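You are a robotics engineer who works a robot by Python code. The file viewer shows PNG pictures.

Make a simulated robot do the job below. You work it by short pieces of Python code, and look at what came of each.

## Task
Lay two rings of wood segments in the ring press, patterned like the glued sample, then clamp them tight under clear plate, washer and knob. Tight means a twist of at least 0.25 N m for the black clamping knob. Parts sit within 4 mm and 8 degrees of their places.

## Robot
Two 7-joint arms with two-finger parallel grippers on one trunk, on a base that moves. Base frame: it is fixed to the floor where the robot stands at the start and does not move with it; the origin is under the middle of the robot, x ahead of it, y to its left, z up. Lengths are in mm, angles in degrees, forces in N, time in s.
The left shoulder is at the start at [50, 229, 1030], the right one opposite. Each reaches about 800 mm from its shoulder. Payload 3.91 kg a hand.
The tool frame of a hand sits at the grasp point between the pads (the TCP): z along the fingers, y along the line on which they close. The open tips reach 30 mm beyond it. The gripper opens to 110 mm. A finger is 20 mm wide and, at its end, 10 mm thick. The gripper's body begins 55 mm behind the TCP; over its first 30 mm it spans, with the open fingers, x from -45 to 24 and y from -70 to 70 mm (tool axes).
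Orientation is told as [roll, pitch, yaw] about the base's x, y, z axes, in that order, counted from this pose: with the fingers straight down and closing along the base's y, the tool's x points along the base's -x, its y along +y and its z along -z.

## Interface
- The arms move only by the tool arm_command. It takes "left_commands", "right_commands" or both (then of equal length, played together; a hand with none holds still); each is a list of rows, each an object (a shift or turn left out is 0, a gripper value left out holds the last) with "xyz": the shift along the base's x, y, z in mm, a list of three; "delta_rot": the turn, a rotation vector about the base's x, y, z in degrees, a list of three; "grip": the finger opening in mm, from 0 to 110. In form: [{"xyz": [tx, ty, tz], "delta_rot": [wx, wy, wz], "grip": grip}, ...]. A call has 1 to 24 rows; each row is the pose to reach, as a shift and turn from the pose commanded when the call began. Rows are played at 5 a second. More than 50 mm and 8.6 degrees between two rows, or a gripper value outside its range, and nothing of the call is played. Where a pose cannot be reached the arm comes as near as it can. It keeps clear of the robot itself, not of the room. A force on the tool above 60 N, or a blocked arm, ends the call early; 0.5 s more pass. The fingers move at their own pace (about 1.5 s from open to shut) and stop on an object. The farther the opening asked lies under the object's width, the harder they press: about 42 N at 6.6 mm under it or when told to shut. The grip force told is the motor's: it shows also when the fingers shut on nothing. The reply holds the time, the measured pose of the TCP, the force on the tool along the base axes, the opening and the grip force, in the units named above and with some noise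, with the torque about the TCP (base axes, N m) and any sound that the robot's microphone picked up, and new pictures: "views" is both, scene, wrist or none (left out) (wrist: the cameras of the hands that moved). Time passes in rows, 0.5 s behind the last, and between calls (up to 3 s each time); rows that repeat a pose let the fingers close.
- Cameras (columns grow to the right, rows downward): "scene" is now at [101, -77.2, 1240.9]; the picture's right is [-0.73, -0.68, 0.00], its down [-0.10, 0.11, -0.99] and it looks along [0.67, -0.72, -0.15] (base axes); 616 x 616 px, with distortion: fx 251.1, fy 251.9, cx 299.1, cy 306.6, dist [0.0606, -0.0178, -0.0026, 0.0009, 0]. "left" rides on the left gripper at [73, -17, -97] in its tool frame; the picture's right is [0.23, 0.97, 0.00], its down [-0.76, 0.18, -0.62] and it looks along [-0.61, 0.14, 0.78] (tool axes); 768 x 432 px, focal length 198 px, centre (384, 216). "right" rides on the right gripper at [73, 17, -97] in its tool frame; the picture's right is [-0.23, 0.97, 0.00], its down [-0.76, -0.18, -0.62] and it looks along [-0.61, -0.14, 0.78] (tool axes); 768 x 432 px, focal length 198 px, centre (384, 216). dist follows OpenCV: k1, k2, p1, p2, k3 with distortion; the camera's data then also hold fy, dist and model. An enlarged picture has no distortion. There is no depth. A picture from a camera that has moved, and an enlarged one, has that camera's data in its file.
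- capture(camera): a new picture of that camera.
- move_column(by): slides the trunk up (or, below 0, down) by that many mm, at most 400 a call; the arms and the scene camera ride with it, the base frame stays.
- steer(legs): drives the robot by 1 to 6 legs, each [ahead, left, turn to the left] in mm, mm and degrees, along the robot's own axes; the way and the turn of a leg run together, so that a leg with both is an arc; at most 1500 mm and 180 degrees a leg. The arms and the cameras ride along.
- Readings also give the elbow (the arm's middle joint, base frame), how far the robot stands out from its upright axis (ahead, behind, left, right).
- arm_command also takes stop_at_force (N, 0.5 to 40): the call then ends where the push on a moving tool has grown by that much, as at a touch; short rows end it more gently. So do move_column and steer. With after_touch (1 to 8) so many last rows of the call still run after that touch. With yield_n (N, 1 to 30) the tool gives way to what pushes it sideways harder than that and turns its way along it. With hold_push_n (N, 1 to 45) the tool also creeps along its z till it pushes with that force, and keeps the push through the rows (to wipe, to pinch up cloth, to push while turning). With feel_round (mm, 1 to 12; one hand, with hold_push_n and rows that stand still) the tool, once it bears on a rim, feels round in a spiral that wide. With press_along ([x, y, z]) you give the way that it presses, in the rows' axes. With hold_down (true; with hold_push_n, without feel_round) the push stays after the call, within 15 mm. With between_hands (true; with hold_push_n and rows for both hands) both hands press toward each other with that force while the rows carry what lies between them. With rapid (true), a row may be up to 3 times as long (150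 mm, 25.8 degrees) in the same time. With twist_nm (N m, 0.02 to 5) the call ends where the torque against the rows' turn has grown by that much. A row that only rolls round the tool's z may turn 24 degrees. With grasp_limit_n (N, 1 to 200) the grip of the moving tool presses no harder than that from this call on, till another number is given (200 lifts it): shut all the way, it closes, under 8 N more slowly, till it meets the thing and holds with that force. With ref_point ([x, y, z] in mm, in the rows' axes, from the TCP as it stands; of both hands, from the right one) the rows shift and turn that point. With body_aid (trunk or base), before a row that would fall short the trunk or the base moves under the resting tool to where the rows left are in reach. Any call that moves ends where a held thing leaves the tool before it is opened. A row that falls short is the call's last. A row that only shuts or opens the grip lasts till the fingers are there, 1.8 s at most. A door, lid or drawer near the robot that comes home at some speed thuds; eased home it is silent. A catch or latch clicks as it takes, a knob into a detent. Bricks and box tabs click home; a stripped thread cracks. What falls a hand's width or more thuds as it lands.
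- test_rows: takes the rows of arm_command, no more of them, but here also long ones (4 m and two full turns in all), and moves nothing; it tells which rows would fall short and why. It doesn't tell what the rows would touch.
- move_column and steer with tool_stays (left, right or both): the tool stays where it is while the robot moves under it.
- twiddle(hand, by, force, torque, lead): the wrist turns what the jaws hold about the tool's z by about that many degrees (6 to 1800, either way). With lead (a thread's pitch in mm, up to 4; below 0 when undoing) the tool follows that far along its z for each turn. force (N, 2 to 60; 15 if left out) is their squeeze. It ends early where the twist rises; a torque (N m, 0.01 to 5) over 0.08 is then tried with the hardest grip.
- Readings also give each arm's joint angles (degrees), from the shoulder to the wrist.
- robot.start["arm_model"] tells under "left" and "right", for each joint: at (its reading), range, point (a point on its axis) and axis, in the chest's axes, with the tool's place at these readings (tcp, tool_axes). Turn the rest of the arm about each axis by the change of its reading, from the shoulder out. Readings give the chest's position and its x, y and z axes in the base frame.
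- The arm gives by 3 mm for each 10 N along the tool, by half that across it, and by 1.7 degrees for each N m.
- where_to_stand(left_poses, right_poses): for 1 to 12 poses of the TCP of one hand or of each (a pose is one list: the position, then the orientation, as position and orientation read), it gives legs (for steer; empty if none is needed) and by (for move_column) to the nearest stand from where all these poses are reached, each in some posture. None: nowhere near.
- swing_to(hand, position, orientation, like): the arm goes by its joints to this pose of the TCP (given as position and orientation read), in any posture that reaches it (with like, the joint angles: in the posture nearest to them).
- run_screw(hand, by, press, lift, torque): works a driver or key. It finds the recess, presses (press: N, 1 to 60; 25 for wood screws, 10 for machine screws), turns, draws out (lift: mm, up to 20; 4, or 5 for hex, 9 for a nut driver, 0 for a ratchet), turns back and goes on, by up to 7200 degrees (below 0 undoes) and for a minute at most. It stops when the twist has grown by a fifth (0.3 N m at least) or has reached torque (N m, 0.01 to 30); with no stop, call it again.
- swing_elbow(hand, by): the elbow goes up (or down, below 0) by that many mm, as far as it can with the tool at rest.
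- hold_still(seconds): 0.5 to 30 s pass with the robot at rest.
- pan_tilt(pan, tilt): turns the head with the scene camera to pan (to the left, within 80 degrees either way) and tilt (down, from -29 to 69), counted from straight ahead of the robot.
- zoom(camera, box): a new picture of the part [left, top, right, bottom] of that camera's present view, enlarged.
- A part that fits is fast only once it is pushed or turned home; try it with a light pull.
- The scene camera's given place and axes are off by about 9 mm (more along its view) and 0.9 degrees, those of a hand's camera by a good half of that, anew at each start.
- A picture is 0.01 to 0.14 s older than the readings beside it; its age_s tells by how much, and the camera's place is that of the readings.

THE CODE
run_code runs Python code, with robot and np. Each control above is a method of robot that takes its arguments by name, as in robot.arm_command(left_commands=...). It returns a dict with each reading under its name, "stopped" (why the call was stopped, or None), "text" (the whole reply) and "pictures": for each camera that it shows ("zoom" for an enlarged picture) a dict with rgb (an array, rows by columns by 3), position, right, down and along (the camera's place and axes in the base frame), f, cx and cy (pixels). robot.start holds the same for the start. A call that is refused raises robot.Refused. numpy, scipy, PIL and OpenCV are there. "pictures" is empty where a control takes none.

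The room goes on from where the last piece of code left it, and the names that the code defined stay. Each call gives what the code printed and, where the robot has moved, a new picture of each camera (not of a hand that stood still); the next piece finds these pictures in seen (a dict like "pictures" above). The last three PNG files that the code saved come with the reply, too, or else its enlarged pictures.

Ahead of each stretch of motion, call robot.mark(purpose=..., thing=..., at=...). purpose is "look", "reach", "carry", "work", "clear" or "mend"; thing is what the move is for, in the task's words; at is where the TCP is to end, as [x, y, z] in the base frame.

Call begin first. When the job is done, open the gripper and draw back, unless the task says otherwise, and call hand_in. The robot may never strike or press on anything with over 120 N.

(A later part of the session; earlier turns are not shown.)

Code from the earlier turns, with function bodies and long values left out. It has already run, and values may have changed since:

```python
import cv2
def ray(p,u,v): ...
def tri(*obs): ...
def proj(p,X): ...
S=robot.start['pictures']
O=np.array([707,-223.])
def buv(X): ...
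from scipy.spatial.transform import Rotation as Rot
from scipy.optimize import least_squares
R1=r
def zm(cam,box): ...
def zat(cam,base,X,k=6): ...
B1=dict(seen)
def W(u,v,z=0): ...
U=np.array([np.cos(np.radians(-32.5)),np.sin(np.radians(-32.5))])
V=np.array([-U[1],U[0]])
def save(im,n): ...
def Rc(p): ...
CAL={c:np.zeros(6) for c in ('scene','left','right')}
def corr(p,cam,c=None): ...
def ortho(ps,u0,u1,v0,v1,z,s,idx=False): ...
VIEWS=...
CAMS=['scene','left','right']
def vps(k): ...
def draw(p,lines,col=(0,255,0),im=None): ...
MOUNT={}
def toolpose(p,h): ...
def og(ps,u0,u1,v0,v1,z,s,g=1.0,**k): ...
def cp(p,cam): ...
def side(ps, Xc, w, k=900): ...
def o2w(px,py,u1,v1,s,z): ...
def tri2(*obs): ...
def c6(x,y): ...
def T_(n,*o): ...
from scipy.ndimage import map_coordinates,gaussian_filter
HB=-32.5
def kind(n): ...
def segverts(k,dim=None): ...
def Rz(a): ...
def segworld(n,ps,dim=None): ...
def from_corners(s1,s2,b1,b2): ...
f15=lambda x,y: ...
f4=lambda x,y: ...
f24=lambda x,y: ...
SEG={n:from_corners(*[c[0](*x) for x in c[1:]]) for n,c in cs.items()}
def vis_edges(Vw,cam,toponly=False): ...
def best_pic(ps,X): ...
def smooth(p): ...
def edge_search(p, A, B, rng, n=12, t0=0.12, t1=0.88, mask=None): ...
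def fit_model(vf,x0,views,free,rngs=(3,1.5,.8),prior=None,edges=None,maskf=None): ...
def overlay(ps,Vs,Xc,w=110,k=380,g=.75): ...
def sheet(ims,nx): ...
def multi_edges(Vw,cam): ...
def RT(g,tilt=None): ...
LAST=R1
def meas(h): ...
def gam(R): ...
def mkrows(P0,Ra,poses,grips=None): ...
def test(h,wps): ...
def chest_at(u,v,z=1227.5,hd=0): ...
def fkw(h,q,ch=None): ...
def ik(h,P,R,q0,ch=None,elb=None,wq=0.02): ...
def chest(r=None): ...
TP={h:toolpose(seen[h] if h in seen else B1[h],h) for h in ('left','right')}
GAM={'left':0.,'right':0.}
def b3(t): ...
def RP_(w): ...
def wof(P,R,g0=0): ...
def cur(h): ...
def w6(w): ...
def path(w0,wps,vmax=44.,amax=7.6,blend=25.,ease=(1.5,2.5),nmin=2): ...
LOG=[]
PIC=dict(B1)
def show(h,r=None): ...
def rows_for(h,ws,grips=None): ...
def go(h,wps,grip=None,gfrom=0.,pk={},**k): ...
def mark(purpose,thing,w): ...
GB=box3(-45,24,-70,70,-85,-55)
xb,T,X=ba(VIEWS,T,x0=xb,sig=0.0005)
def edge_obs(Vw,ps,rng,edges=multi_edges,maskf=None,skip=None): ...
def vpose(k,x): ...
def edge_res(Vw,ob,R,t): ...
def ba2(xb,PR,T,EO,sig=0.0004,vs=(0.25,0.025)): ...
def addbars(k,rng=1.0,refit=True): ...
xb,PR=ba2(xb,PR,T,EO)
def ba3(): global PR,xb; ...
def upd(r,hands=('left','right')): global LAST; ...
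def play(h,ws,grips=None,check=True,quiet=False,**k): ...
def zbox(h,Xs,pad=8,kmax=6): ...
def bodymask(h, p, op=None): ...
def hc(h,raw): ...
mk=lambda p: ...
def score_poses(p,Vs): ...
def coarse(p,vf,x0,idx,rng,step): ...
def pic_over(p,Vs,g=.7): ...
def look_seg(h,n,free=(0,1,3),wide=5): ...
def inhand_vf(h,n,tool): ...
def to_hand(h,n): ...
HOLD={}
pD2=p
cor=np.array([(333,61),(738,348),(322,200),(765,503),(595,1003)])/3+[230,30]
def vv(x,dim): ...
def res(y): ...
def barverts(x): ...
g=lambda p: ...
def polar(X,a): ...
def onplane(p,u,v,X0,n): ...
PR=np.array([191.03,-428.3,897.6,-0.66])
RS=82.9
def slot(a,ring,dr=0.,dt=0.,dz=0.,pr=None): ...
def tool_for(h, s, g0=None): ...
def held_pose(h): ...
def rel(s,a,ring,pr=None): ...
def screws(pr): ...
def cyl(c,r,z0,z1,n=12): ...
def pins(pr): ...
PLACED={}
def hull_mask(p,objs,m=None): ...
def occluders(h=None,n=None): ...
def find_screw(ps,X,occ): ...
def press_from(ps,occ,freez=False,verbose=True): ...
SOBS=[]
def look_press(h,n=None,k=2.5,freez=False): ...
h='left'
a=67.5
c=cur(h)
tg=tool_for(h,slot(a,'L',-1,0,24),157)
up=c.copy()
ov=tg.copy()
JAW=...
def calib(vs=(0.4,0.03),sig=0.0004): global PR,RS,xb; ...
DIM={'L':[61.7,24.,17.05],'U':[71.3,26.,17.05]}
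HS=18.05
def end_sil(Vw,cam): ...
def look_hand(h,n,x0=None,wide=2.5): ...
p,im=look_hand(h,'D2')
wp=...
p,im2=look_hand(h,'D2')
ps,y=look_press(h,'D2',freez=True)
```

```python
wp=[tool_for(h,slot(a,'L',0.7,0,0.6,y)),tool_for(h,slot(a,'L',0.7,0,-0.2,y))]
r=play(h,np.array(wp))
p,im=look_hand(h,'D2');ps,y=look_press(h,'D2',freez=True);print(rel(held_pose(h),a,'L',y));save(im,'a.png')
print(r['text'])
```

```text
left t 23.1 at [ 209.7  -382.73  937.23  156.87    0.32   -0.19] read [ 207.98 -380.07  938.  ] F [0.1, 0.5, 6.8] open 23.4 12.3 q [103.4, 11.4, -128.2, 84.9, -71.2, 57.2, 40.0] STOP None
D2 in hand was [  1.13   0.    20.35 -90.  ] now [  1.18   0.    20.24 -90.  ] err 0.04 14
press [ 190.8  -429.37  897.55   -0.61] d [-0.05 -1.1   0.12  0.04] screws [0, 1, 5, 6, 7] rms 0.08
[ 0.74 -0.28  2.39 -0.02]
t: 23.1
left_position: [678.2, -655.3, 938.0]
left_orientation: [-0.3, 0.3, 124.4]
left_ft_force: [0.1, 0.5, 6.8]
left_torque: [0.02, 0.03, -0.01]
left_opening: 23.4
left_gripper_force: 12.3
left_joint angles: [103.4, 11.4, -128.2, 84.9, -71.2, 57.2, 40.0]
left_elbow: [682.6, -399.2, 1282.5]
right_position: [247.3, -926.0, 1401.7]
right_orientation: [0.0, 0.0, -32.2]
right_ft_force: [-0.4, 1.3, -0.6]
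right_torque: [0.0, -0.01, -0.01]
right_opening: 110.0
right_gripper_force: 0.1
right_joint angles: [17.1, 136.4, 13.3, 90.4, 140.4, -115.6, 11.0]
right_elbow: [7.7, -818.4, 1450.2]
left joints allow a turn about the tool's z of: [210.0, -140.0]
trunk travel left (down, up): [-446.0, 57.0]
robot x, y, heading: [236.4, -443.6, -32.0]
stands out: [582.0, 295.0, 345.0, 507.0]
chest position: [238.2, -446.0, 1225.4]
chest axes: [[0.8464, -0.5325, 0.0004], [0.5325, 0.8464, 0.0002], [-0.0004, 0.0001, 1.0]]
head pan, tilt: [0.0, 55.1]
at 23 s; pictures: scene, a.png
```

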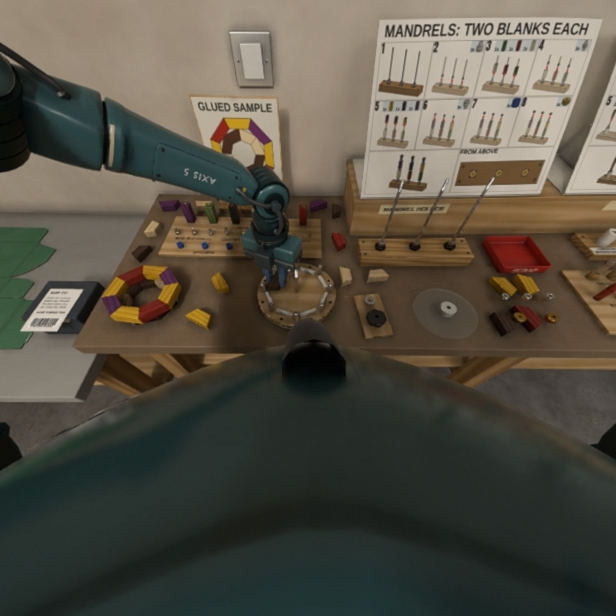

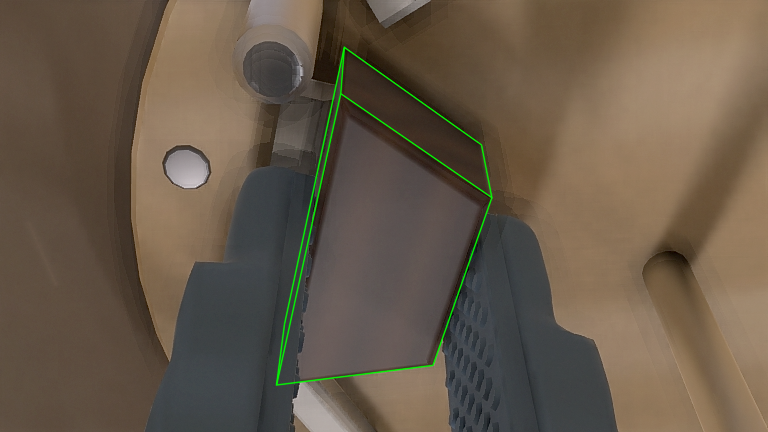

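```python
ZS=898.15;HS=20.;HT=18.55
def slot(a,ring,dr=0.,dt=0.,dz=0.,pr=None):
    pr=PR if pr is None else pr
    A,w,h=DIM[ring];o=Rz(a+pr[3])@np.array([A-w/2+dr,dt,0])
    return np.array([pr[0]+o[0],pr[1]+o[1],pr[2]+HT+(0 if ring=='L' else HS)+dz,a+pr[3]])
def record(h,n,a,y):
    r_=rel(held_pose(h),a,kind(n),y);s=slot(a,kind(n),r_[0],r_[1],0);s[3]+=r_[3];SEG[n]=s;PLACED[n]=a
def release_go(h,wps,op=34,op2=42,rise=982,thing='',**k):
    c=cur(h);up=c.copy();up[2]=rise;up[4:]=0
    mark('clear',thing,up)
    play(h,np.array([c+[0,0,.6,0,0,0]]),[op],check=False,quiet=True)
    return up
record(h,'D2',a,y)
s=SEG['D1'];gD=s[3]-90+360;print(gD)
c=cur(h);up=c.copy();up[2]=990;up[4:]=0
mark('clear','dark wood segment',up)
r=play(h,np.array([c+[0,0,1,0,0,0]]),[34])
mark('reach','dark wood segment',[s[0],s[1],919.5])
r=go(h,[up,[s[0],s[1],990,gD],[s[0],s[1],952,gD]],grip=42,gfrom=.4)
p,im=look_seg(h,'D1');save(im,'a.png')
sz=corr(zat('scene',seen['scene'],W(*PR[:3]),6),'scene');save(pic_over(sz,[segworld('D2',SEG['D2'])],.9),'b.png')
q,e=ik('right',W(230,-560,1050),RT(4),np.array([80,50,-70,100,90,-80,50.]),elb=1250);print(q,e);qr=np.array(LAST['right_joint angles'])
for t in np.linspace(0,1,9):
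    p_,r_,pts=fkw('right',qr+(q-qr)*t);print('   ',buv(p_),r_[:,2],buv(pts[3]))
```

```text
160.42564142614515
left t 23.7 at [ 208.23 -381.37  933.45  156.93    0.19   -0.23] read [ 207.65 -381.59  936.9 ] F [-0.4, 0.7, -0.1] open 34.0 0.1 q [103.3, 11.4, -128.4, 85.1, -71.4, 57.0, 40.3] STOP None
left t 26.8 at [325.31 -21.18 953.2  160.37   0.04   0.23] read [324.92 -20.54 954.3 ] F [-0.2, 0.4, 0.0] open 42.4 0.0 q [91.5, 35.2, -120.2, 38.3, -65.5, 73.5, -20.7] STOP None
D1 was [ 323.59  -21.    896.99 -109.57] now [ 323.32  -21.2   898.15 -109.61] err 0.04 72
[ 95.09  29.87 -94.58  87.9   94.47 -88.13  54.11] 0.004628831268695884
    [  -9.66 -840.59 1402.22] [-0.  0. -1.] [-270.73 -879.33 1448.59]
    [  -4.7  -908.97 1343.05] [ 0.16  0.12 -0.98] [-280.81 -928.72 1385.22]
    [  19.97 -939.29 1265.5 ] [ 0.26  0.24 -0.93] [-266.44 -962.19 1317.4 ]
    [  63.27 -927.02 1188.05] [ 0.3   0.36 -0.89] [-228.53 -977.71 1255.8 ]
    [ 115.5  -876.39 1125.54] [ 0.27  0.44 -0.86] [-172.28 -974.54 1209.79]
    [ 163.82 -799.02 1084.34] [ 0.19  0.47 -0.87] [-106.1  -953.31 1185.74]
    [ 198.81 -710.69 1062.23] [ 0.09  0.41 -0.91] [ -40.01 -915.86 1186.  ]
    [ 218.85 -627.1  1052.55] [ 0.01  0.25 -0.97] [  16.2  -864.97 1208.68]
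    [ 230. -560. 1050.] [-0.  0. -1.] [  54.64 -804.1  1248.24]
at 27 s; pictures: scene, left, a.png, b.png
```

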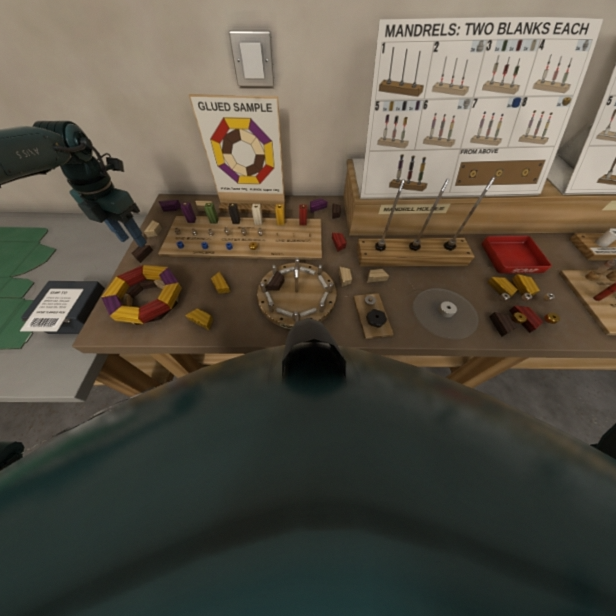

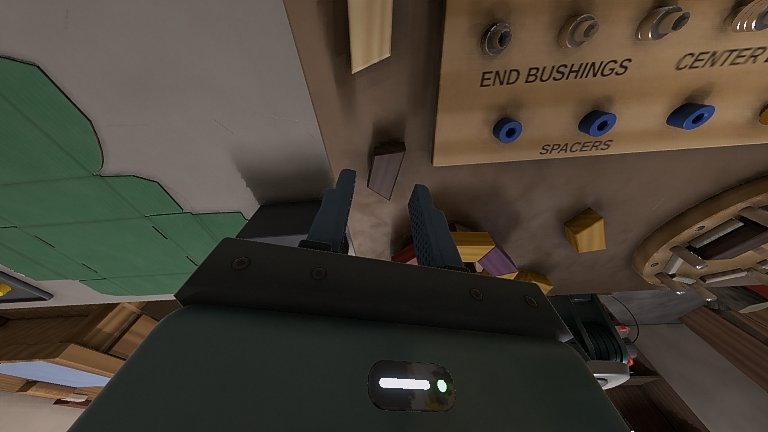

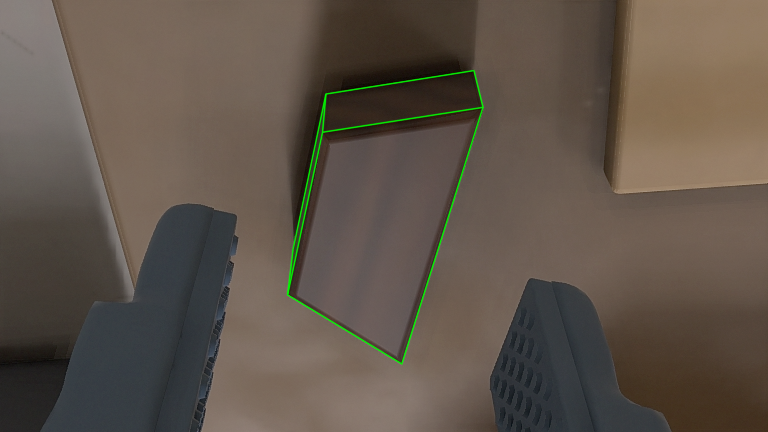

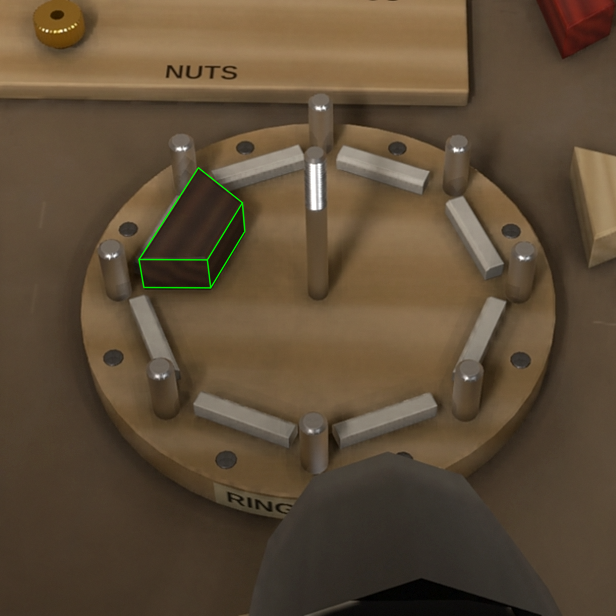

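```python
h='right';s=SEG['C3'];g=s[3]-90
mark('reach','cream wood segment',[s[0],s[1],919.5])
r=robot.swing_to(hand='right',position=[float(x) for x in W(232,-555,1040)],orientation=[0,0,float(g+HB)],like=[float(x) for x in q]);upd(r,[h]);show(h)
r=go(h,[[s[0],s[1],954,g]],grip=42,pk=dict(vmax=30))
p,im=look_seg(h,'C3');ps,y=look_press(h,freez=True);save(im,'a.png')
```

```text
right t 31.1 at [ 233.45 -554.4  1040.05    3.42   -0.12    0.22] read [ 233.27 -555.81 1040.6 ] F [-0.7, -0.5, 0.7] open 110.0 0.1 q [91.9, 28.9, -92.3, 86.7, 91.9, -88.9, 54.6] STOP None
right t 32.5 at [ 241.6  -548.77  953.17    3.98    0.25   -0.33] read [ 238.87 -549.16  952.8 ] F [-0.4, 0.1, -1.1] open 41.8 0.0 q [83.1, 26.4, -95.1, 82.4, 84.8, -80.8, 53.0] STOP None
C3 was [ 241.73 -548.71  898.25   93.7 ] now [ 243.99 -549.17  898.15   93.56] err 0.03 83
press [ 192.41 -429.4   896.86   -0.66] d [ 1.57 -1.14 -0.57 -0.01] screws [0, 5, 6, 7] rms 0.03
at 32 s; pictures: scene, right, a.png
```

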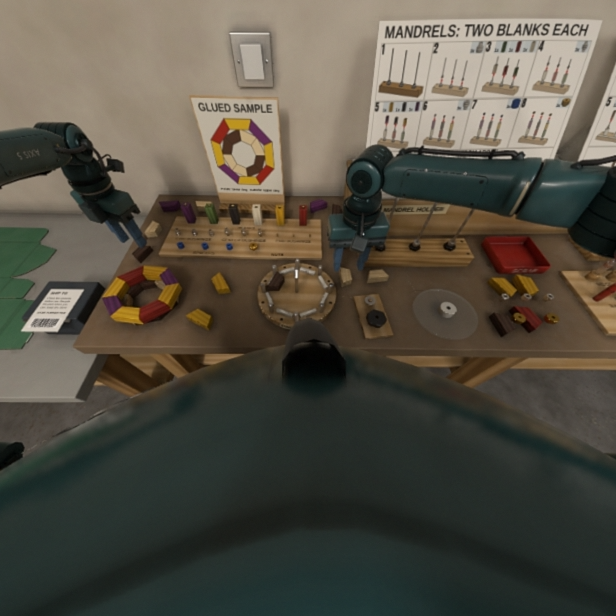

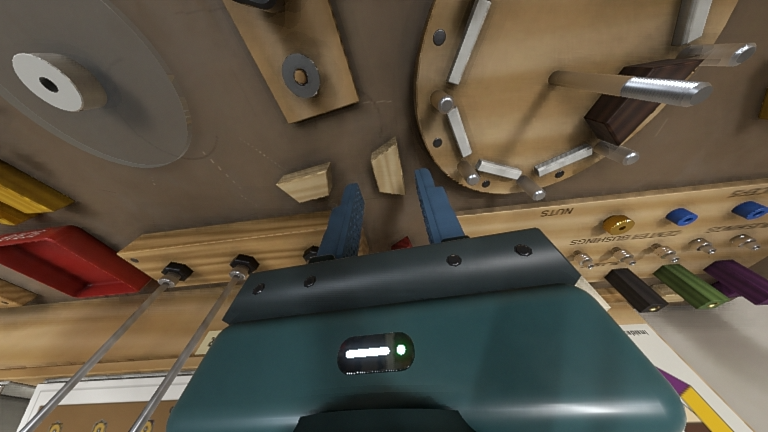

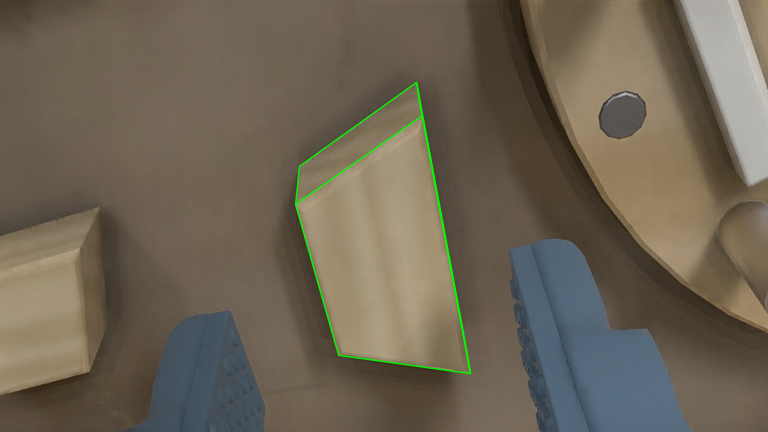

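```python
ZG=919.5
def grab(h,n,g,along=0.,z=ZG,thing='',force=15,tilt=(0,0),pos=None):
    s=SEG[n];t=Rz(s[3])[:,1]*along;w=np.array([s[0]+t[0],s[1]+t[1],z,g,*tilt]) if pos is None else pos
    mark('reach',thing,w);c=cur(h)
    ax=np.array([*(RP_(w)[:2,2]@np.stack([U,V],1)),RP_(w)[2,2]]);d=w[2]-c[2]
    mid=w.copy();mid[:3]=w[:3]-ax*min(abs(d)*.6,22)/abs(ax[2])
    ws=path(c,[mid,w],vmax=18,blend=8,ease=(1,2.2));ws=np.vstack([ws,ws[-1:]])
    r=play(h,ws,[None]*(len(ws)-1)+[0],grasp_limit_n=force);return r
pre=cur(h)
r=grab(h,'C3',SEG['C3'][3]-90,thing='cream wood segment')
x0=to_hand(h,'C3');print(x0)
p,im=look_hand(h,'C3',x0);pC3=p
save(im,'a.png')
im=(255*(p['rgb']/255.)**.9).astype(np.uint8)[30:410,230:530];save(cv2.resize(im,None,fx=3,fy=3,interpolation=cv2.INTER_CUBIC),'b.png')
ps,y=look_press(h,'C3',freez=True)
P,Rt=TP[h];a_=corr(zat('scene',seen['scene'],P+[0,0,70],6),'scene');save(draw(a_,[P+l@Rt.T for l in GB]),'c.png')
```

```text
right t 35.5 at [ 242.59 -548.45  921.      3.59   -0.22    0.19] read [ 242.74 -548.71  920.8 ] F [-0.4, -0.3, -0.3] open 23.2 12.2 q [80.8, 24.7, -97.5, 78.8, 84.0, -77.7, 52.1] STOP None
[-1.44 -0.73 22.85 90.04  0.    0.  ]
C3 in hand was [-1.44  0.   22.85 90.  ] now [ 2.12  0.   19.23 90.  ] err 0.01 18
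press [ 190.18 -428.43  898.03   -0.59] d [-0.67 -0.17  0.61  0.05] screws [0, 5, 6] rms 0.05
at 36 s; pictures: scene, right, a.png, b.png, c.png
```

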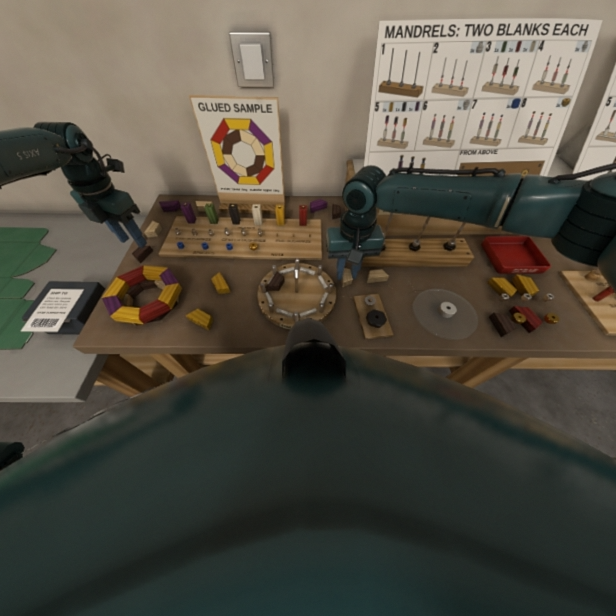

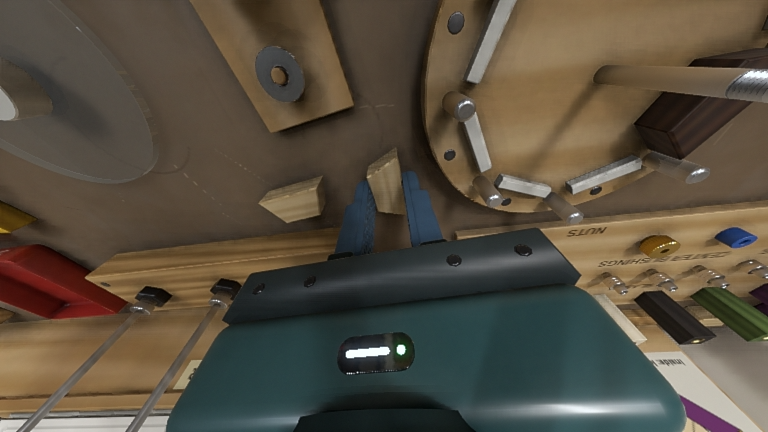

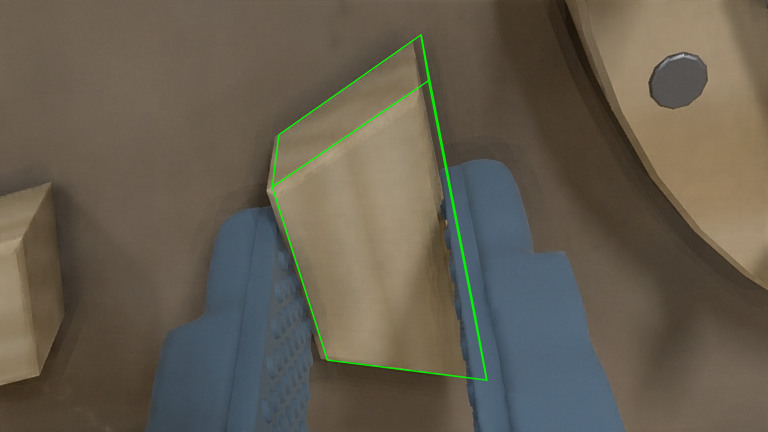

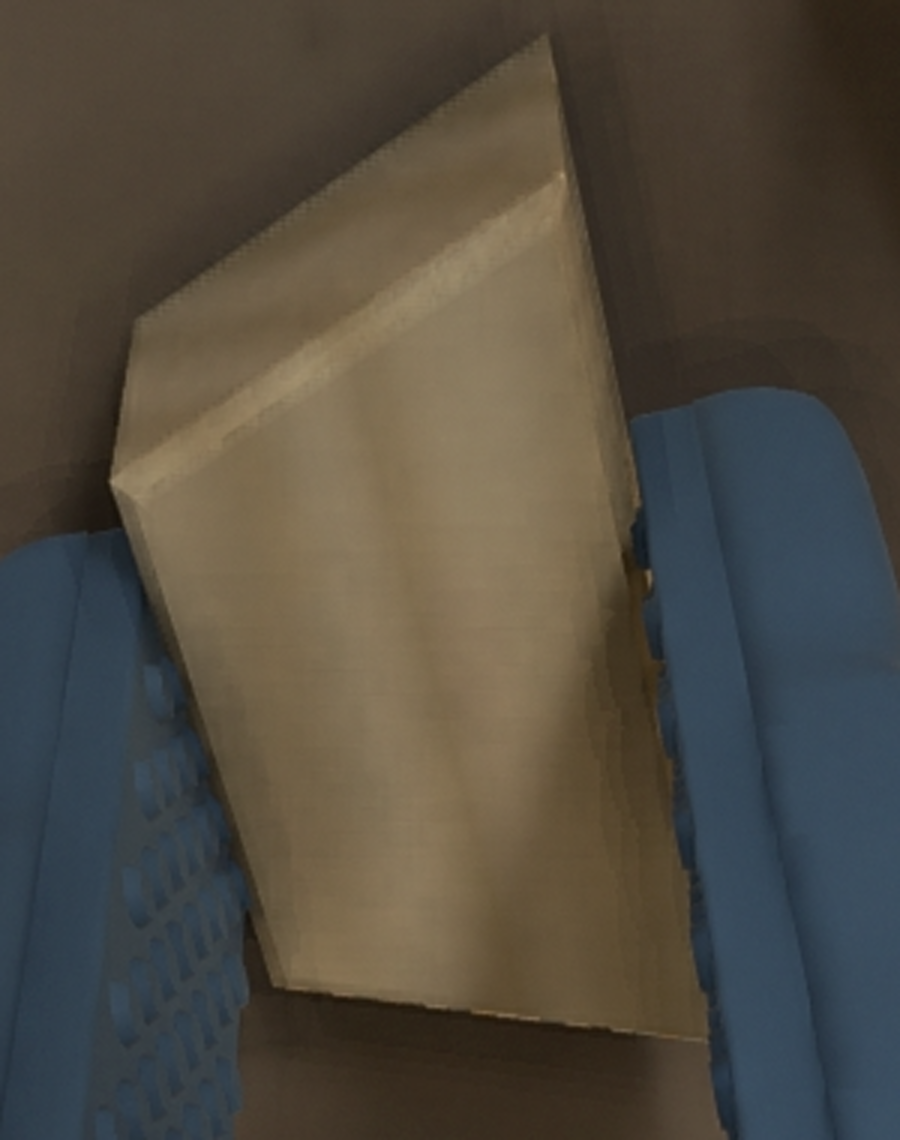

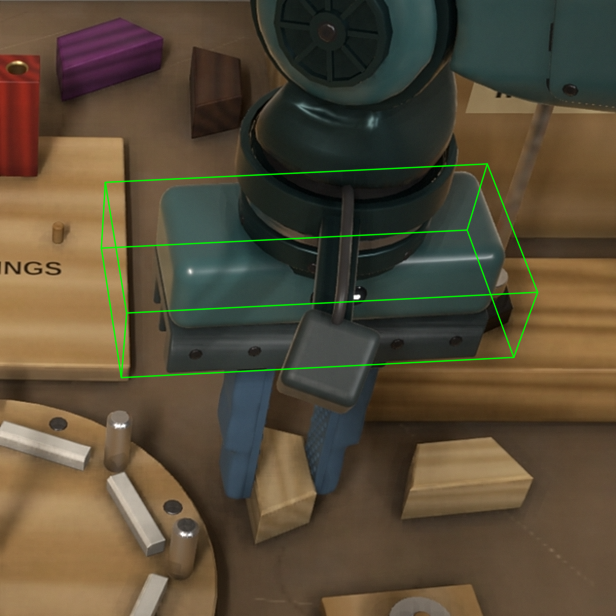

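```python
cor2=np.array([(548,35),(135,322),(567,172),(112,483),(275,986)])/3+[230,30]
print(proj(pC3,inhand_vf(h,'C3',pC3['tool'])(HOLD[h])),cor2)
Vq=proj(pC3,inhand_vf(h,'C3',pC3['tool'])(HOLD[h]));idx=[int(np.argmin(np.linalg.norm(Vq-c,axis=1))) for c in cor2];print(idx)
JAW.append(dict(cam='right',R=Rc(pC3['raw']),t=np.array(pC3['raw']['position']),tool=pC3['tool'],idx=idx,d=np.array([ray(pC3,*q)[1]@Rc(pC3) for q in cor2]),x=[0,22.,90]))
yy=calib(vs=(1.0,0.04))
hp=corr(PIC[h],h);P,Rt=TP[h];sa=corr(zat('scene',seen['scene'],P+[0,0,70],6),'scene')
for nm,q1,q2 in [('rail +y',(540,228),(168,372)),('rail -y',(248,273),(476,356)),('screw',(523,250),(196,353)),('screw',(259,289),(457,341)),('led',(402,350),(360,293))]:
    X,e=tri((hp,*q1),(a_,*q2));print(nm,Rt.T@(X-P),e)
def onx(p,q,x): return Rt.T@(onplane(p,*q,P+Rt[:,0]*x,Rt[:,0])-P)
for x in (18,22): print(x,[onx(hp,q,x) for q in [(540,228),(248,273),(581,277),(224,322),(686,420),(167,425),(590,295)]])
print([onx(a_,q,22) for q in [(172,270),(503,255),(172,322),(490,305)]])
```

```text
[[486.73 380.12]
 [428.58  80.66]
 [272.22 187.01]
 [327.49 360.11]
 [476.02 319.35]
 [421.01  34.81]
 [279.02 134.61]
 [329.16 299.96]] [[412.67  41.67]
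 [275.   137.33]
 [419.    87.33]
 [267.33 191.  ]
 [321.67 358.67]]
[5, 6, 1, 2, 3]
scene [-2.64  4.62 -5.9  -0.18 -0.15  0.38] +- [0.95 1.38 1.24 0.09 0.09 0.08]
left [-1.24 -0.75 -2.32 -0.48  0.52 -0.14] +- [0.2  0.99 1.25 0.05 0.05 0.05]
right [-3.14  1.13 -7.87 -0.12 -0.    0.27] +- [0.21 1.09 1.31 0.06 0.05 0.06]
press,RS,dim,jaw [ 190.59 -427.89  897.04   -0.67   82.91   61.64   17.41    0.28   21.6     0.38   22.79] [0.39 0.35 1.5  0.06 0.09 0.25 0.27 0.55 1.63 0.75 1.68]
[[-0.19  0.85 -0.41  0.12 -0.11 -0.78  0.38  1.13  0.8   0.82 -0.07 -1.15 -0.11 -0.76]
 [-0.42  0.27  0.24  0.55  0.71  0.82 -0.53  0.14 -0.11 -0.1   0.02  0.02 -0.85  0.23]
 [ 0.34  0.18  0.09 -0.43 -0.18  0.41  0.76  0.54 -0.79 -0.75  0.36  0.14 -1.47  0.74]]
rail +y [ 24.54  53.71 -56.96] [0.1, 0.1]
rail -y [ 21.29 -57.52 -53.46] [0.3, 0.3]
screw [ 24.45  44.65 -64.78] [0.5, 0.5]
screw [ 20.13 -49.1  -60.84] [0.2, 0.2]
led [ 29.32   0.43 -91.17] [7.4, 7.4]
18 [array([ 18.  ,  58.57, -51.03]), array([ 18.  , -62.12, -50.02]), array([ 18.  ,  57.65, -71.27]), array([ 18.  , -59.  , -71.51]), array([ 18.  ,  54.32, -99.29]), array([ 18.  , -57.34, -97.4 ]), array([ 18.  ,  56.13, -76.47])]
22 [array([ 22.  ,  55.64, -54.57]), array([ 22.  , -56.96, -53.63]), array([ 22.  ,  54.78, -73.46]), array([ 22.  , -54.04, -73.68]), array([ 22.  ,  51.68, -99.6 ]), array([ 22.  , -52.5 , -97.83]), array([ 22.  ,  53.36, -78.31])]
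[array([  22.  ,   55.76, -100.87]), array([  22.  ,  -54.57, -100.23]), array([ 22.  ,  53.79, -78.07]), array([ 22.  , -55.87, -78.47])]
at 36 s; pictures: 162_zoom.png
```

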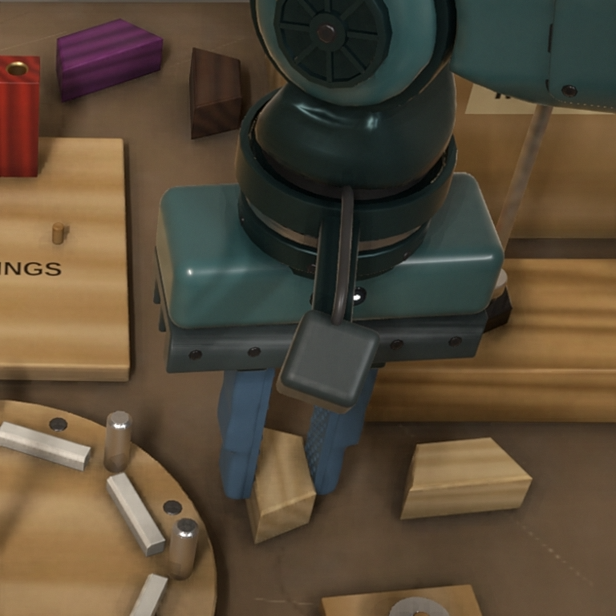

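```python
DIM={'L':[61.65,24.,17.4],'U':[71.3,26.,17.4]};HT=18.7;ZT=PR[2]-18;ZS=ZT+HT;ZG=ZT+40
def boxpts(x0,x1,y0,y1,z0,z1,d=5.):
    g=[np.linspace(a,b,max(2,int(abs(b-a)/d)+1)) for a,b in((x0,x1),(y0,y1),(z0,z1))];Pp=np.stack(np.meshgrid(*g,indexing='ij'),-1)
    m=np.zeros(Pp.shape[:3],bool);m[[0,-1]]=1;m[:,[0,-1]]=1;m[:,:,[0,-1]]=1;return Pp[m]
def handpts(h,op):
    sg=-1 if h=='left' else 1
    fing=np.vstack([boxpts(-10,10,s*op/2,s*(op/2+10),8,30,3.3) for s in(-1,1)]+[boxpts(-11,11,s*op/2,s*(op/2+16),-55,8) for s in(-1,1)])
    body=np.vstack([boxpts(-24,24,-56,56,-75,-55),boxpts(-45,25,-57,57,-103,-75),boxpts(55,98,sg*17-20,sg*17+20,-128,-88),np.vstack([cyl([0,0],40,z,z+8,24) for z in range(-160,-103,16)]),np.vstack([cyl([0,0],52,z,z+10,24) for z in range(-235,-160,20)])])
    return fing,body
def dbox(Pb,lo,hi): 
    q=np.maximum(np.array(lo)-Pb,Pb-np.array(hi));return np.linalg.norm(np.maximum(q,0),axis=1)+np.minimum(q.max(1),0)
def dcyl(Pb,u,v,r,z1,z0=800):
    q=np.stack([np.hypot(Pb[:,0]-u,Pb[:,1]-v)-r,np.maximum(Pb[:,2]-z1,z0-Pb[:,2])],1);return np.linalg.norm(np.maximum(q,0),axis=1)+np.minimum(q.max(1),0)
def dseg(Pb,n):
    s=SEG[n];A,w,hh=DIM[kind(n)];q=(Pb-[s[0],s[1],s[2]])@Rz(s[3]);c,sn=np.cos(np.radians(22.5)),np.sin(np.radians(22.5))
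    d=np.stack([np.abs(q[:,0])-w/2,np.abs(q[:,1])*c-(q[:,0]+A-w/2)*sn,q[:,2]-1.3,-q[:,2]-HT],1);return np.linalg.norm(np.maximum(d,0),axis=1)+np.minimum(d.max(1),0)
def dboard(Pb):
    nrm=np.array([-259,150.])/np.hypot(259,150);d=np.stack([Pb[:,1]+584,(Pb[:,[0,2]]-[403,995])@nrm,993-Pb[:,2],Pb[:,2]-1256],1);return np.linalg.norm(np.maximum(d,0),axis=1)+np.minimum(d.max(1),0)
OBS={'rod':lambda P:dcyl(P,PR[0],PR[1],4,977),'pins':lambda P:np.min([dcyl(P,*buv(c)[:2],5,PR[2]+26.5) for c in pins(PR)],0),'pressbase':lambda P:dcyl(P,PR[0],PR[1],92,PR[2]),
 'wall':lambda P:601-P[:,0],'riser':lambda P:np.minimum(dbox(P,[402,-2000,800],[610,-577,993]),dbox(P,[391,-2000,980],[610,-569,993.5])),'board':dboard,
 'card':lambda P:np.minimum(dbox(P,[533,-388,800],[560,-189,1149]),dbox(P,[510,-391,800],[565,-192,900])),'mandrels':lambda P:np.min([dcyl(P,319,v,4,1084) for v in(-639.5,-726,-812.5)],0),'holder':lambda P:dbox(P,[283,-850,800],[355,-587,913]),
 'blanks':lambda P:np.min([dbox(P,[436,v-11,800],[468,v+11,946]) for v in np.arange(-121,-450,-65)],0),'tray':lambda P:dbox(P,[286,-500,800],[478,-70,890]),'trayparts':lambda P:dbox(P,[330,-470,800],[405,-100,912]),
 'sample':lambda P:dcyl(P,176.5,-87,77,920),'nuts':lambda P:np.min([dcyl(P,114.3,-890,11,904),dcyl(P,113.5,-955,11,904)],0),'bush':lambda P:np.min([dcyl(P,167,v,7,906) for v in(-884,-930,-976)],0),'scrap':lambda P:dbox(P,[250,-1030,800],[370,-915,906]),
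 'knob':lambda P:dcyl(P,112,-598,22,912),'washer':lambda P:dcyl(P,163,-594,12,903),'hub':lambda P:dcyl(P,140,-757,16,903),'switch':lambda P:dbox(P,[588,-376,1145],[610,-288,1240])}
def clear(h,ws,op,held=None,skip=(),lim=12,sub=3,verbose=True):
    ws=np.array(ws);t=np.linspace(0,len(ws)-1,(len(ws)-1)*sub+1);wi=np.stack([np.interp(t,np.arange(len(ws)),ws[:,k]) for k in range(6)],1)
    f,b=handpts(h,op);pts=[f,b]
    if held is not None: pts.append(held)
    pts=np.vstack(pts);out={}
    for w in wi:
        Xw=W(*w[:3])+pts@RP_(w).T;Pb=np.c_[(Xw[:,:2]-O)@U,(Xw[:,:2]-O)@V,Xw[:,2]]
        for k,fn in OBS.items():
            if k not in skip: out[k]=min(out.get(k,1e9),fn(Pb).min())
        for k in SEG:
            if k not in skip and np.hypot(*(SEG[k][:2]-w[:2]))<140: out[k]=min(out.get(k,1e9),dseg(Pb,k).min())
    out={k:round(float(v),1) for k,v in out.items() if v<lim}
    if verbose: print('clearance',out)
    return out
def heldpts(h,n):
    Vw=inhand_vf(h,n,(np.zeros(3),np.eye(3)))(HOLD[h]);Vw[4:,2]+=1.3
    return np.vstack([Vw[a]+(Vw[b]-Vw[a])*t for a,b in[(0,1),(1,2),(2,3),(3,0),(4,5),(5,6),(6,7),(7,4)] for t in np.linspace(0,1,10)])
def carry(h,n,a,g0,thing,dr=-.5,dt=2.,via=(),dz=25):
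    c=cur(h);ring=kind(n);tg=tool_for(h,slot(a,ring,dr,dt,dz),g0)
    for zc in (tg[2]+22,1010,1032,1045):
        up=c.copy();up[2]=zc;ov=tg.copy();ov[2]=zc;mids=[np.r_[v[:2],zc,v[2],0,0] for v in via]
        ws=path(c,[up]+mids+[ov,tg]);cl=clear(h,ws[ws[:,2]>ZT+40+42],26,heldpts(h,n),skip=[n],verbose=False)
        if cl.get('rod',99)>=11 and min([99]+list(cl.values()))>2.5: break
    else: raise Exception(cl)
    print('carry at',zc,cl,len(ws));mark('carry',thing,tool_for(h,slot(a,ring),g0))
    return play(h,ws)
def gauge(h,n,a,wide=1.5):
    p,im=look_hand(h,n,wide=wide);ps,y=look_press(h,n,freez=True);r_=rel(held_pose(h),a,kind(n),y);print('rel (out,along,up,yaw)',r_);return y,r_,im
HOLD[h]=np.array([0.38,0,22.75,90,0,0]);p,im=look_hand(h,'C3')
a=112.5;r=carry(h,'C3',a,22.5,'cream wood segment');y,r_,im=gauge(h,'C3',a);save(im,'a.png')
```

```text
C3 in hand was [ 0.38  0.   22.75 90.  ] now [ 0.42  0.   22.65 90.  ] err 0.04 17
carry at 1032 {'pins': 5.6, 'D2': 5.4} 10
right t 37.9 at [ 170.21 -382.3   964.57   22.07    0.38    0.01] read [ 170.57 -384.82  962.3 ] F [0.1, 0.3, -0.4] open 23.2 12.4 q [83.8, 4.4, -96.0, 80.7, 85.0, -82.4, 55.4] STOP None
C3 in hand was [ 0.42  0.   22.65 90.  ] now [ 0.49  0.   22.49 90.  ] err 0.05 17
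press [ 191.08 -425.1   898.24   -0.51] d [0.48 2.79 1.2  0.17] screws [2, 3, 4, 5, 6] rms 0.05
rel (out,along,up,yaw) [-2.01  3.75 25.14  0.07]
at 38 s; pictures: scene, right, a.png
```

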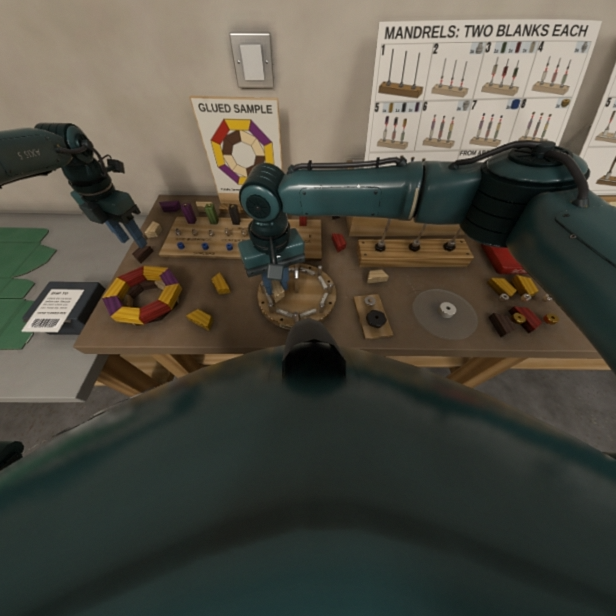

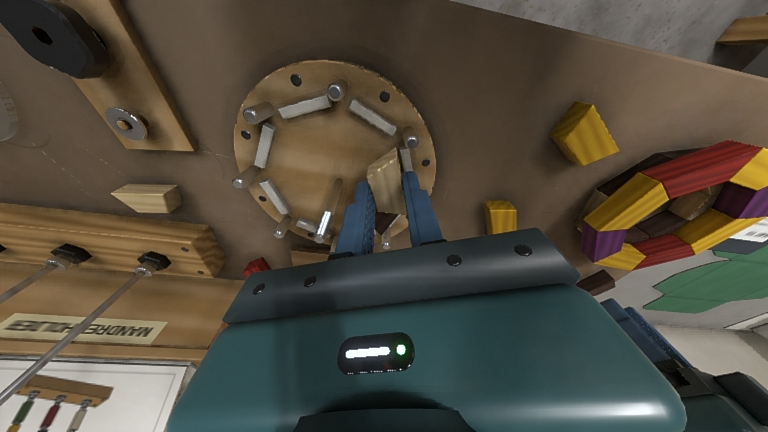

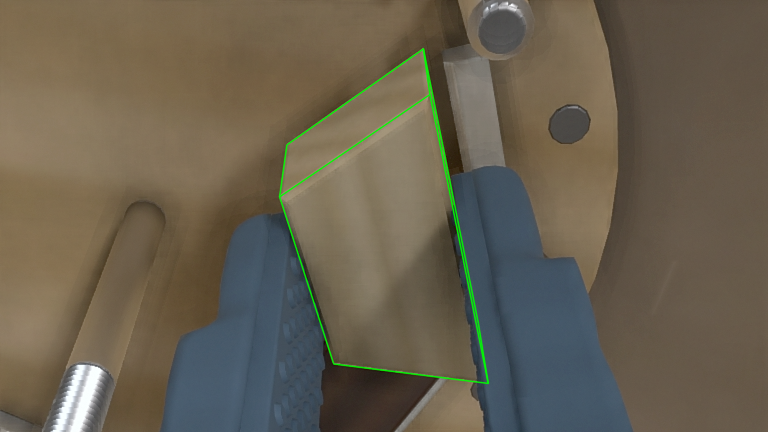

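```python
OFFS=[(hh,tp[0]+tp[1]@MOUNT[hh][1],np.array(r_[hh+'_position'])-tp[0]) for hh,tp,r_ in LOG]
for rr,pp in ((robot.start,S),(R1,B1)):
    for hh in('left','right'): OFFS.append((hh,np.array(pp[hh]['position']),np.array(rr[hh+'_position'])-toolpose(pp[hh],hh)[0]))
def findoff(hh,t):
    c=[(np.linalg.norm(t-o[1]),o[2]) for o in OFFS if o[0]==hh];d,o=min(c,key=lambda x:x[0]);assert d<1,d;return o
for s in SOBS+VIEWS+JAW:
    if s['cam']!='scene' and not s.get('fixed'):
        o=findoff(s['cam'],s['t']);s['t']=s['t']+o;s['fixed']=True
        if 'tool' in s: s['tool']=(s['tool'][0]+o,s['tool'][1])
        if 'ps' in s: s['ps']=[dict(p,position=np.array(p['position'])+o) for p in s['ps']]
OFF={hh:findoff(hh,np.array(PIC[hh]['position'])) for hh in('left','right')}
for hh in OFF: PIC[hh]=dict(PIC[hh],position=np.array(PIC[hh]['position'])+OFF[hh]);TP[hh]=toolpose(PIC[hh],hh)
def zm(cam,box):
    p=robot.zoom(camera=cam,box=[float(b) for b in box])['pictures']['zoom']
    if cam in OFF: p=dict(p,position=np.array(p['position'])+OFF[cam])
    return p
def upd(r,hands=('left','right')):
    global LAST;LAST=r
    for h in hands:
        p=robot.capture(camera=h)['pictures'][h];OFF[h]=np.array(r[h+'_position'])-toolpose(p,h)[0]
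        PIC[h]=dict(p,position=np.array(p['position'])+OFF[h]);TP[h]=toolpose(PIC[h],h);GAM[h]=cur(h)[3]
def show(h,r=None):
    r=r or LAST;print(h,'t',r['t'],'at',cur(h),'F',r[h+'_ft_force'],'open',r[h+'_opening'],r[h+'_gripper_force'],'q',r[h+'_joint angles'],'STOP',r['stopped'])
    for l in r['text'].split('\n'):
        if any(k in l for k in('sound','heard','short','thud','click','microphone')): print('  !',l)
yy=calib(vs=(0.5,0.04))
```

```text
scene [-3.23  5.28 -7.3  -0.12 -0.13  0.38] +- [0.85 1.35 1.09 0.08 0.08 0.08]
left [-0.85 -1.63 -3.08 -0.52  0.49 -0.15] +- [0.16 0.93 1.18 0.05 0.04 0.04]
right [-3.13  1.63 -9.1  -0.17 -0.02  0.29] +- [0.16 0.97 1.19 0.05 0.04 0.04]
press,RS,dim,jaw [ 189.96 -427.46  897.53   -0.67   82.97   61.64   17.37    1.51   21.26    0.59   21.57] [0.22 0.19 1.48 0.04 0.06 0.25 0.27 0.4  1.58 0.49 1.6 ]
[[-0.22 -0.06 -0.02  0.13 -0.11 -0.08  0.92 -0.33  0.44  0.45  0.41  0.44  0.87 -0.33  0.47]
 [-0.23 -0.29  0.4   0.38  0.23  0.17  0.42  0.29  0.36  0.37 -0.61 -0.42  0.52 -0.5  -0.73]
 [ 0.57  0.58 -0.26 -0.68 -0.07  0.15  0.07  0.43 -0.47 -0.44  0.17  0.    0.09  0.57 -0.85]]
at 38 s; pictures: none, as the robot has not moved
```

```python
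ZT=PR[2]-18;ZS=ZT+HT;ZG=ZT+40
HOLD[h]=np.array([0.59,0,21.57,90,0,0])
def check_ring(names=None,pic=None,k=500,w=200):
    raw=zat('scene',seen['scene'],W(*PR[:3])+[0,0,15],5.6);p=corr(raw,'scene');y,F=press_from([p],occluders(),verbose=False);out={}
    Vs=[]
    for n in (names or PLACED):
        a=PLACED[n];x0=SEG[n]+np.r_[y[:3]-PR[:3],0];m=hull_mask(p,[cyl(W(*y[:3]),4.5,y[2],977)]+[cyl(c,5.2,y[2],y[2]+26) for c in pins(y)] if kind(n)=='L' else [cyl(W(*y[:3]),4.5,y[2],977)])
        x,e,c=fit_model(lambda x:segworld(n,x),x0,[[p]],[0,1,3],rngs=(1.5,.8),prior=[1,1,1],maskf=lambda p:m,edges=lambda Vw,c:vis_edges(Vw,c,True))
        out[n]=rel(x,a,kind(n),y);print(n,a,out[n],round(e,2),c);Vs.append(segworld(n,x))
    return pic_over(p,Vs,.85),p
y,r_,im=gauge(h,'C3',a)
def lower(h,n,a,y,t0=1.5,r0=-.3,r1=.7,t1=0.,z1=-.6):
    ring=kind(n);S_=lambda dr,dt,dz:tool_for(h,slot(a,ring,dr,dt,dz,y))
    wp=np.array([S_(r0,t0,20),S_(r0,t0,12),S_(r0,t0,5.5),S_((r0+r1)/2,(t0+t1)/2,2),S_(r1,t1,.5),S_(r1,t1,z1)])
    return play(h,wp)
r=lower(h,'C3',a,y);y,r_,im=gauge(h,'C3',a);save(pic_over(hc(h,zm(h,[290,110,482,250])),[]),'a.png')
```

```text
C3 in hand was [ 0.59  0.   21.57 90.  ] now [ 0.7  0.  21.2 90. ] err 0.05 17
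press [ 191.26 -427.66  897.18   -0.52] d [ 1.29 -0.2  -0.35  0.15] screws [2, 3, 4, 5, 6] rms 0.05
rel (out,along,up,yaw) [-2.05  3.79 25.21  0.08]
right t 39.2 at [ 172.61 -380.56  938.7    21.66   -0.11   -0.02] F [0.2, 0.1, 0.5] open 23.2 12.6 q [81.4, 2.8, -97.4, 77.5, 83.2, -80.8, 54.3] STOP None
C3 in hand was [ 0.7  0.  21.2 90. ] now [ 0.7   0.   21.24 90.  ] err 0.01 17
press [ 189.73 -427.62  897.82   -0.89] d [-0.23 -0.16  0.29 -0.22] screws [2, 3, 4, 5, 6] rms 0.05
rel (out,along,up,yaw) [ 0.37 -0.7   0.94  0.05]
at 39 s; pictures: scene, right, a.png
```

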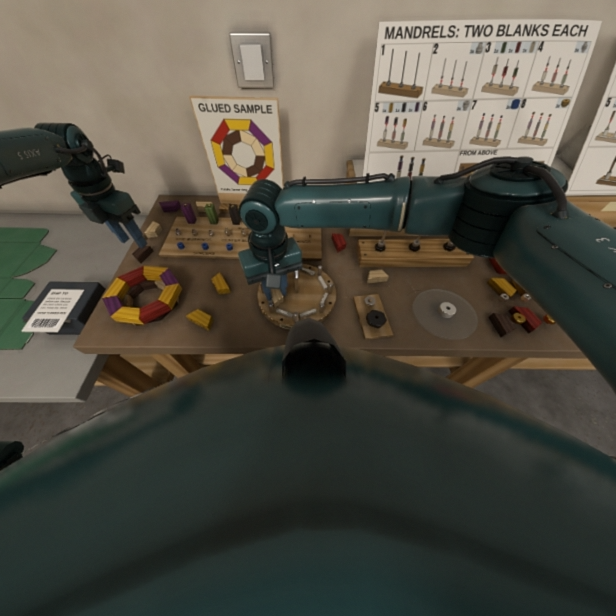

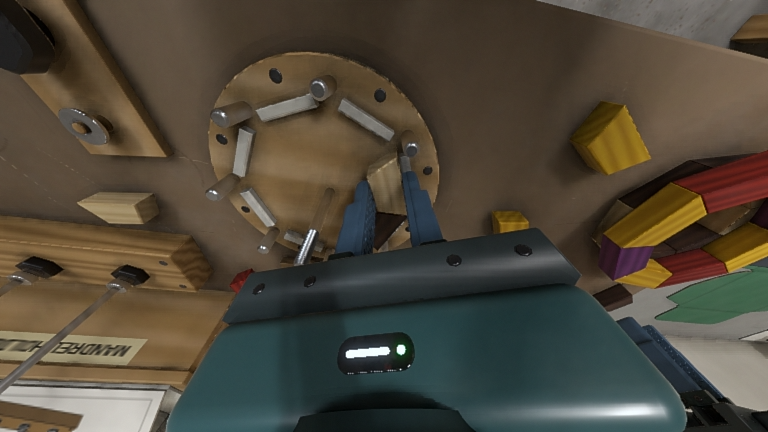

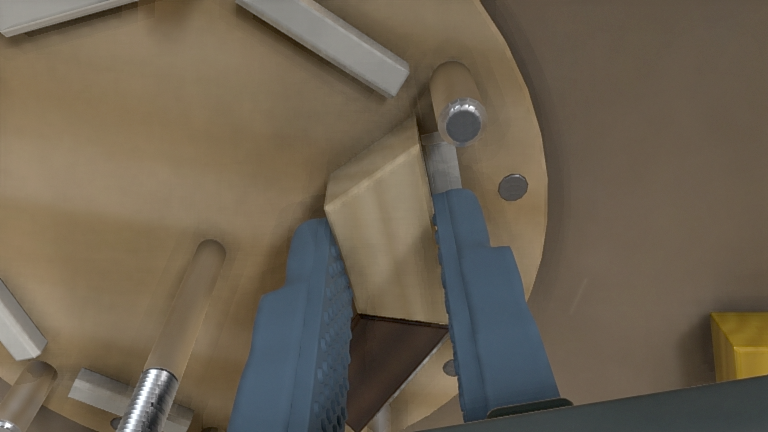

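```python
def letgo(h,n,a,y,r_,thing,r1=.7,t1=0.,op=None):
    ring=kind(n);op=op or DIM[ring][1]+9
    w=tool_for(h,slot(a,ring,r1,t1,0,y));c=cur(h);w[3:]=c[3:];w[:3]=c[:3]+(W_(slot(a,ring,r1,t1,min(r_[2],0)*.0,y))-held_pose(h)[:3])
    if LAST[h+'_ft_force'][2]>2.5: w[2]=c[2]+.3
    mark('clear',thing,c+[0,0,60,0,0,0])
    r=play(h,np.array([w,w]),[None,op],check=False)
    s=slot(a,ring,r1,t1,0);SEG[n]=s;PLACED[n]=a;return r
W_=lambda s:s[:3]
def reach(h,n,g,thing,along=0.,op=42,dz=33,via=(),tilt=(0,0),lim=2.5):
    c=cur(h);s=SEG[n];t=Rz(s[3])[:,1]*along;w=np.array([s[0]+t[0],s[1]+t[1],ZG,g,*tilt]);ax=np.r_[RP_(w)[:2,2]@np.stack([U,V],1),RP_(w)[2,2]]
    tg=w.copy();tg[:3]-=ax*dz/abs(ax[2])
    for zc in (max(c[2]+45,tg[2]+25),1005,1022,1040):
        up=c.copy();up[2]=max(zc,c[2]+30);up[4:]=0 if abs(c[4:]).max()<3 else c[4:];ov=tg.copy();ov[:3]-=ax*(zc-tg[2])/abs(ax[2]);mids=[np.r_[v[:2],zc,v[2],0,0] for v in via]
        ws=path(c,[up]+mids+[ov,tg]);cl=clear(h,ws[1:],op,verbose=False)
        cl={k:v for k,v in cl.items() if k not in PLACED and k!='pins'}
        if cl.get('rod',99)>=10 and min([99]+list(cl.values()))>lim: break
    else: raise Exception(cl)
    print('reach at',zc,cl,len(ws),'| at grip',clear(h,np.array([tg,w]),op,skip=[n],verbose=False));mark('reach',thing,w)
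    m=len(ws);r=play(h,ws,[op if i>=min(3,m-1) else None for i in range(m)]);return r
letgo(h,'C3',a,y,r_,'cream wood segment')
r=reach(h,'C4',SEG['C4'][3]-90+360,'cream wood segment',op=38)
p,im=look_seg(h,'C4');im2,_=check_ring();save(im,'a.png');save(im2,'b.png')
```

```text
right t 39.9 at [ 172.23 -379.97  936.     21.85   -0.14    0.02] F [0.1, 0.6, -0.1] open 33.6 0.1 q [81.2, 2.8, -97.5, 77.5, 83.0, -80.7, 54.4] STOP None
reach at 1040 {} 16 | at grip {'holder': 3.2}
right t 43.6 at [ 244.24 -625.89  951.5    96.8     0.18   -0.38] F [0.2, 0.4, 0.0] open 38.4 0.0 q [82.6, 36.7, -94.3, 85.1, 84.7, -80.6, -47.4] STOP None
C4 was [ 243.72 -624.83  898.28 -173.09] now [ 243.42 -623.85  898.23 -173.3 ] err 0.17 83
D2 67.5 [ 1.38 -0.82 -0.25  0.28] 0.07 40
C3 112.5 [ 0.41 -1.24  0.    0.06] 0.04 39
at 44 s; pictures: scene, right, a.png, b.png
```

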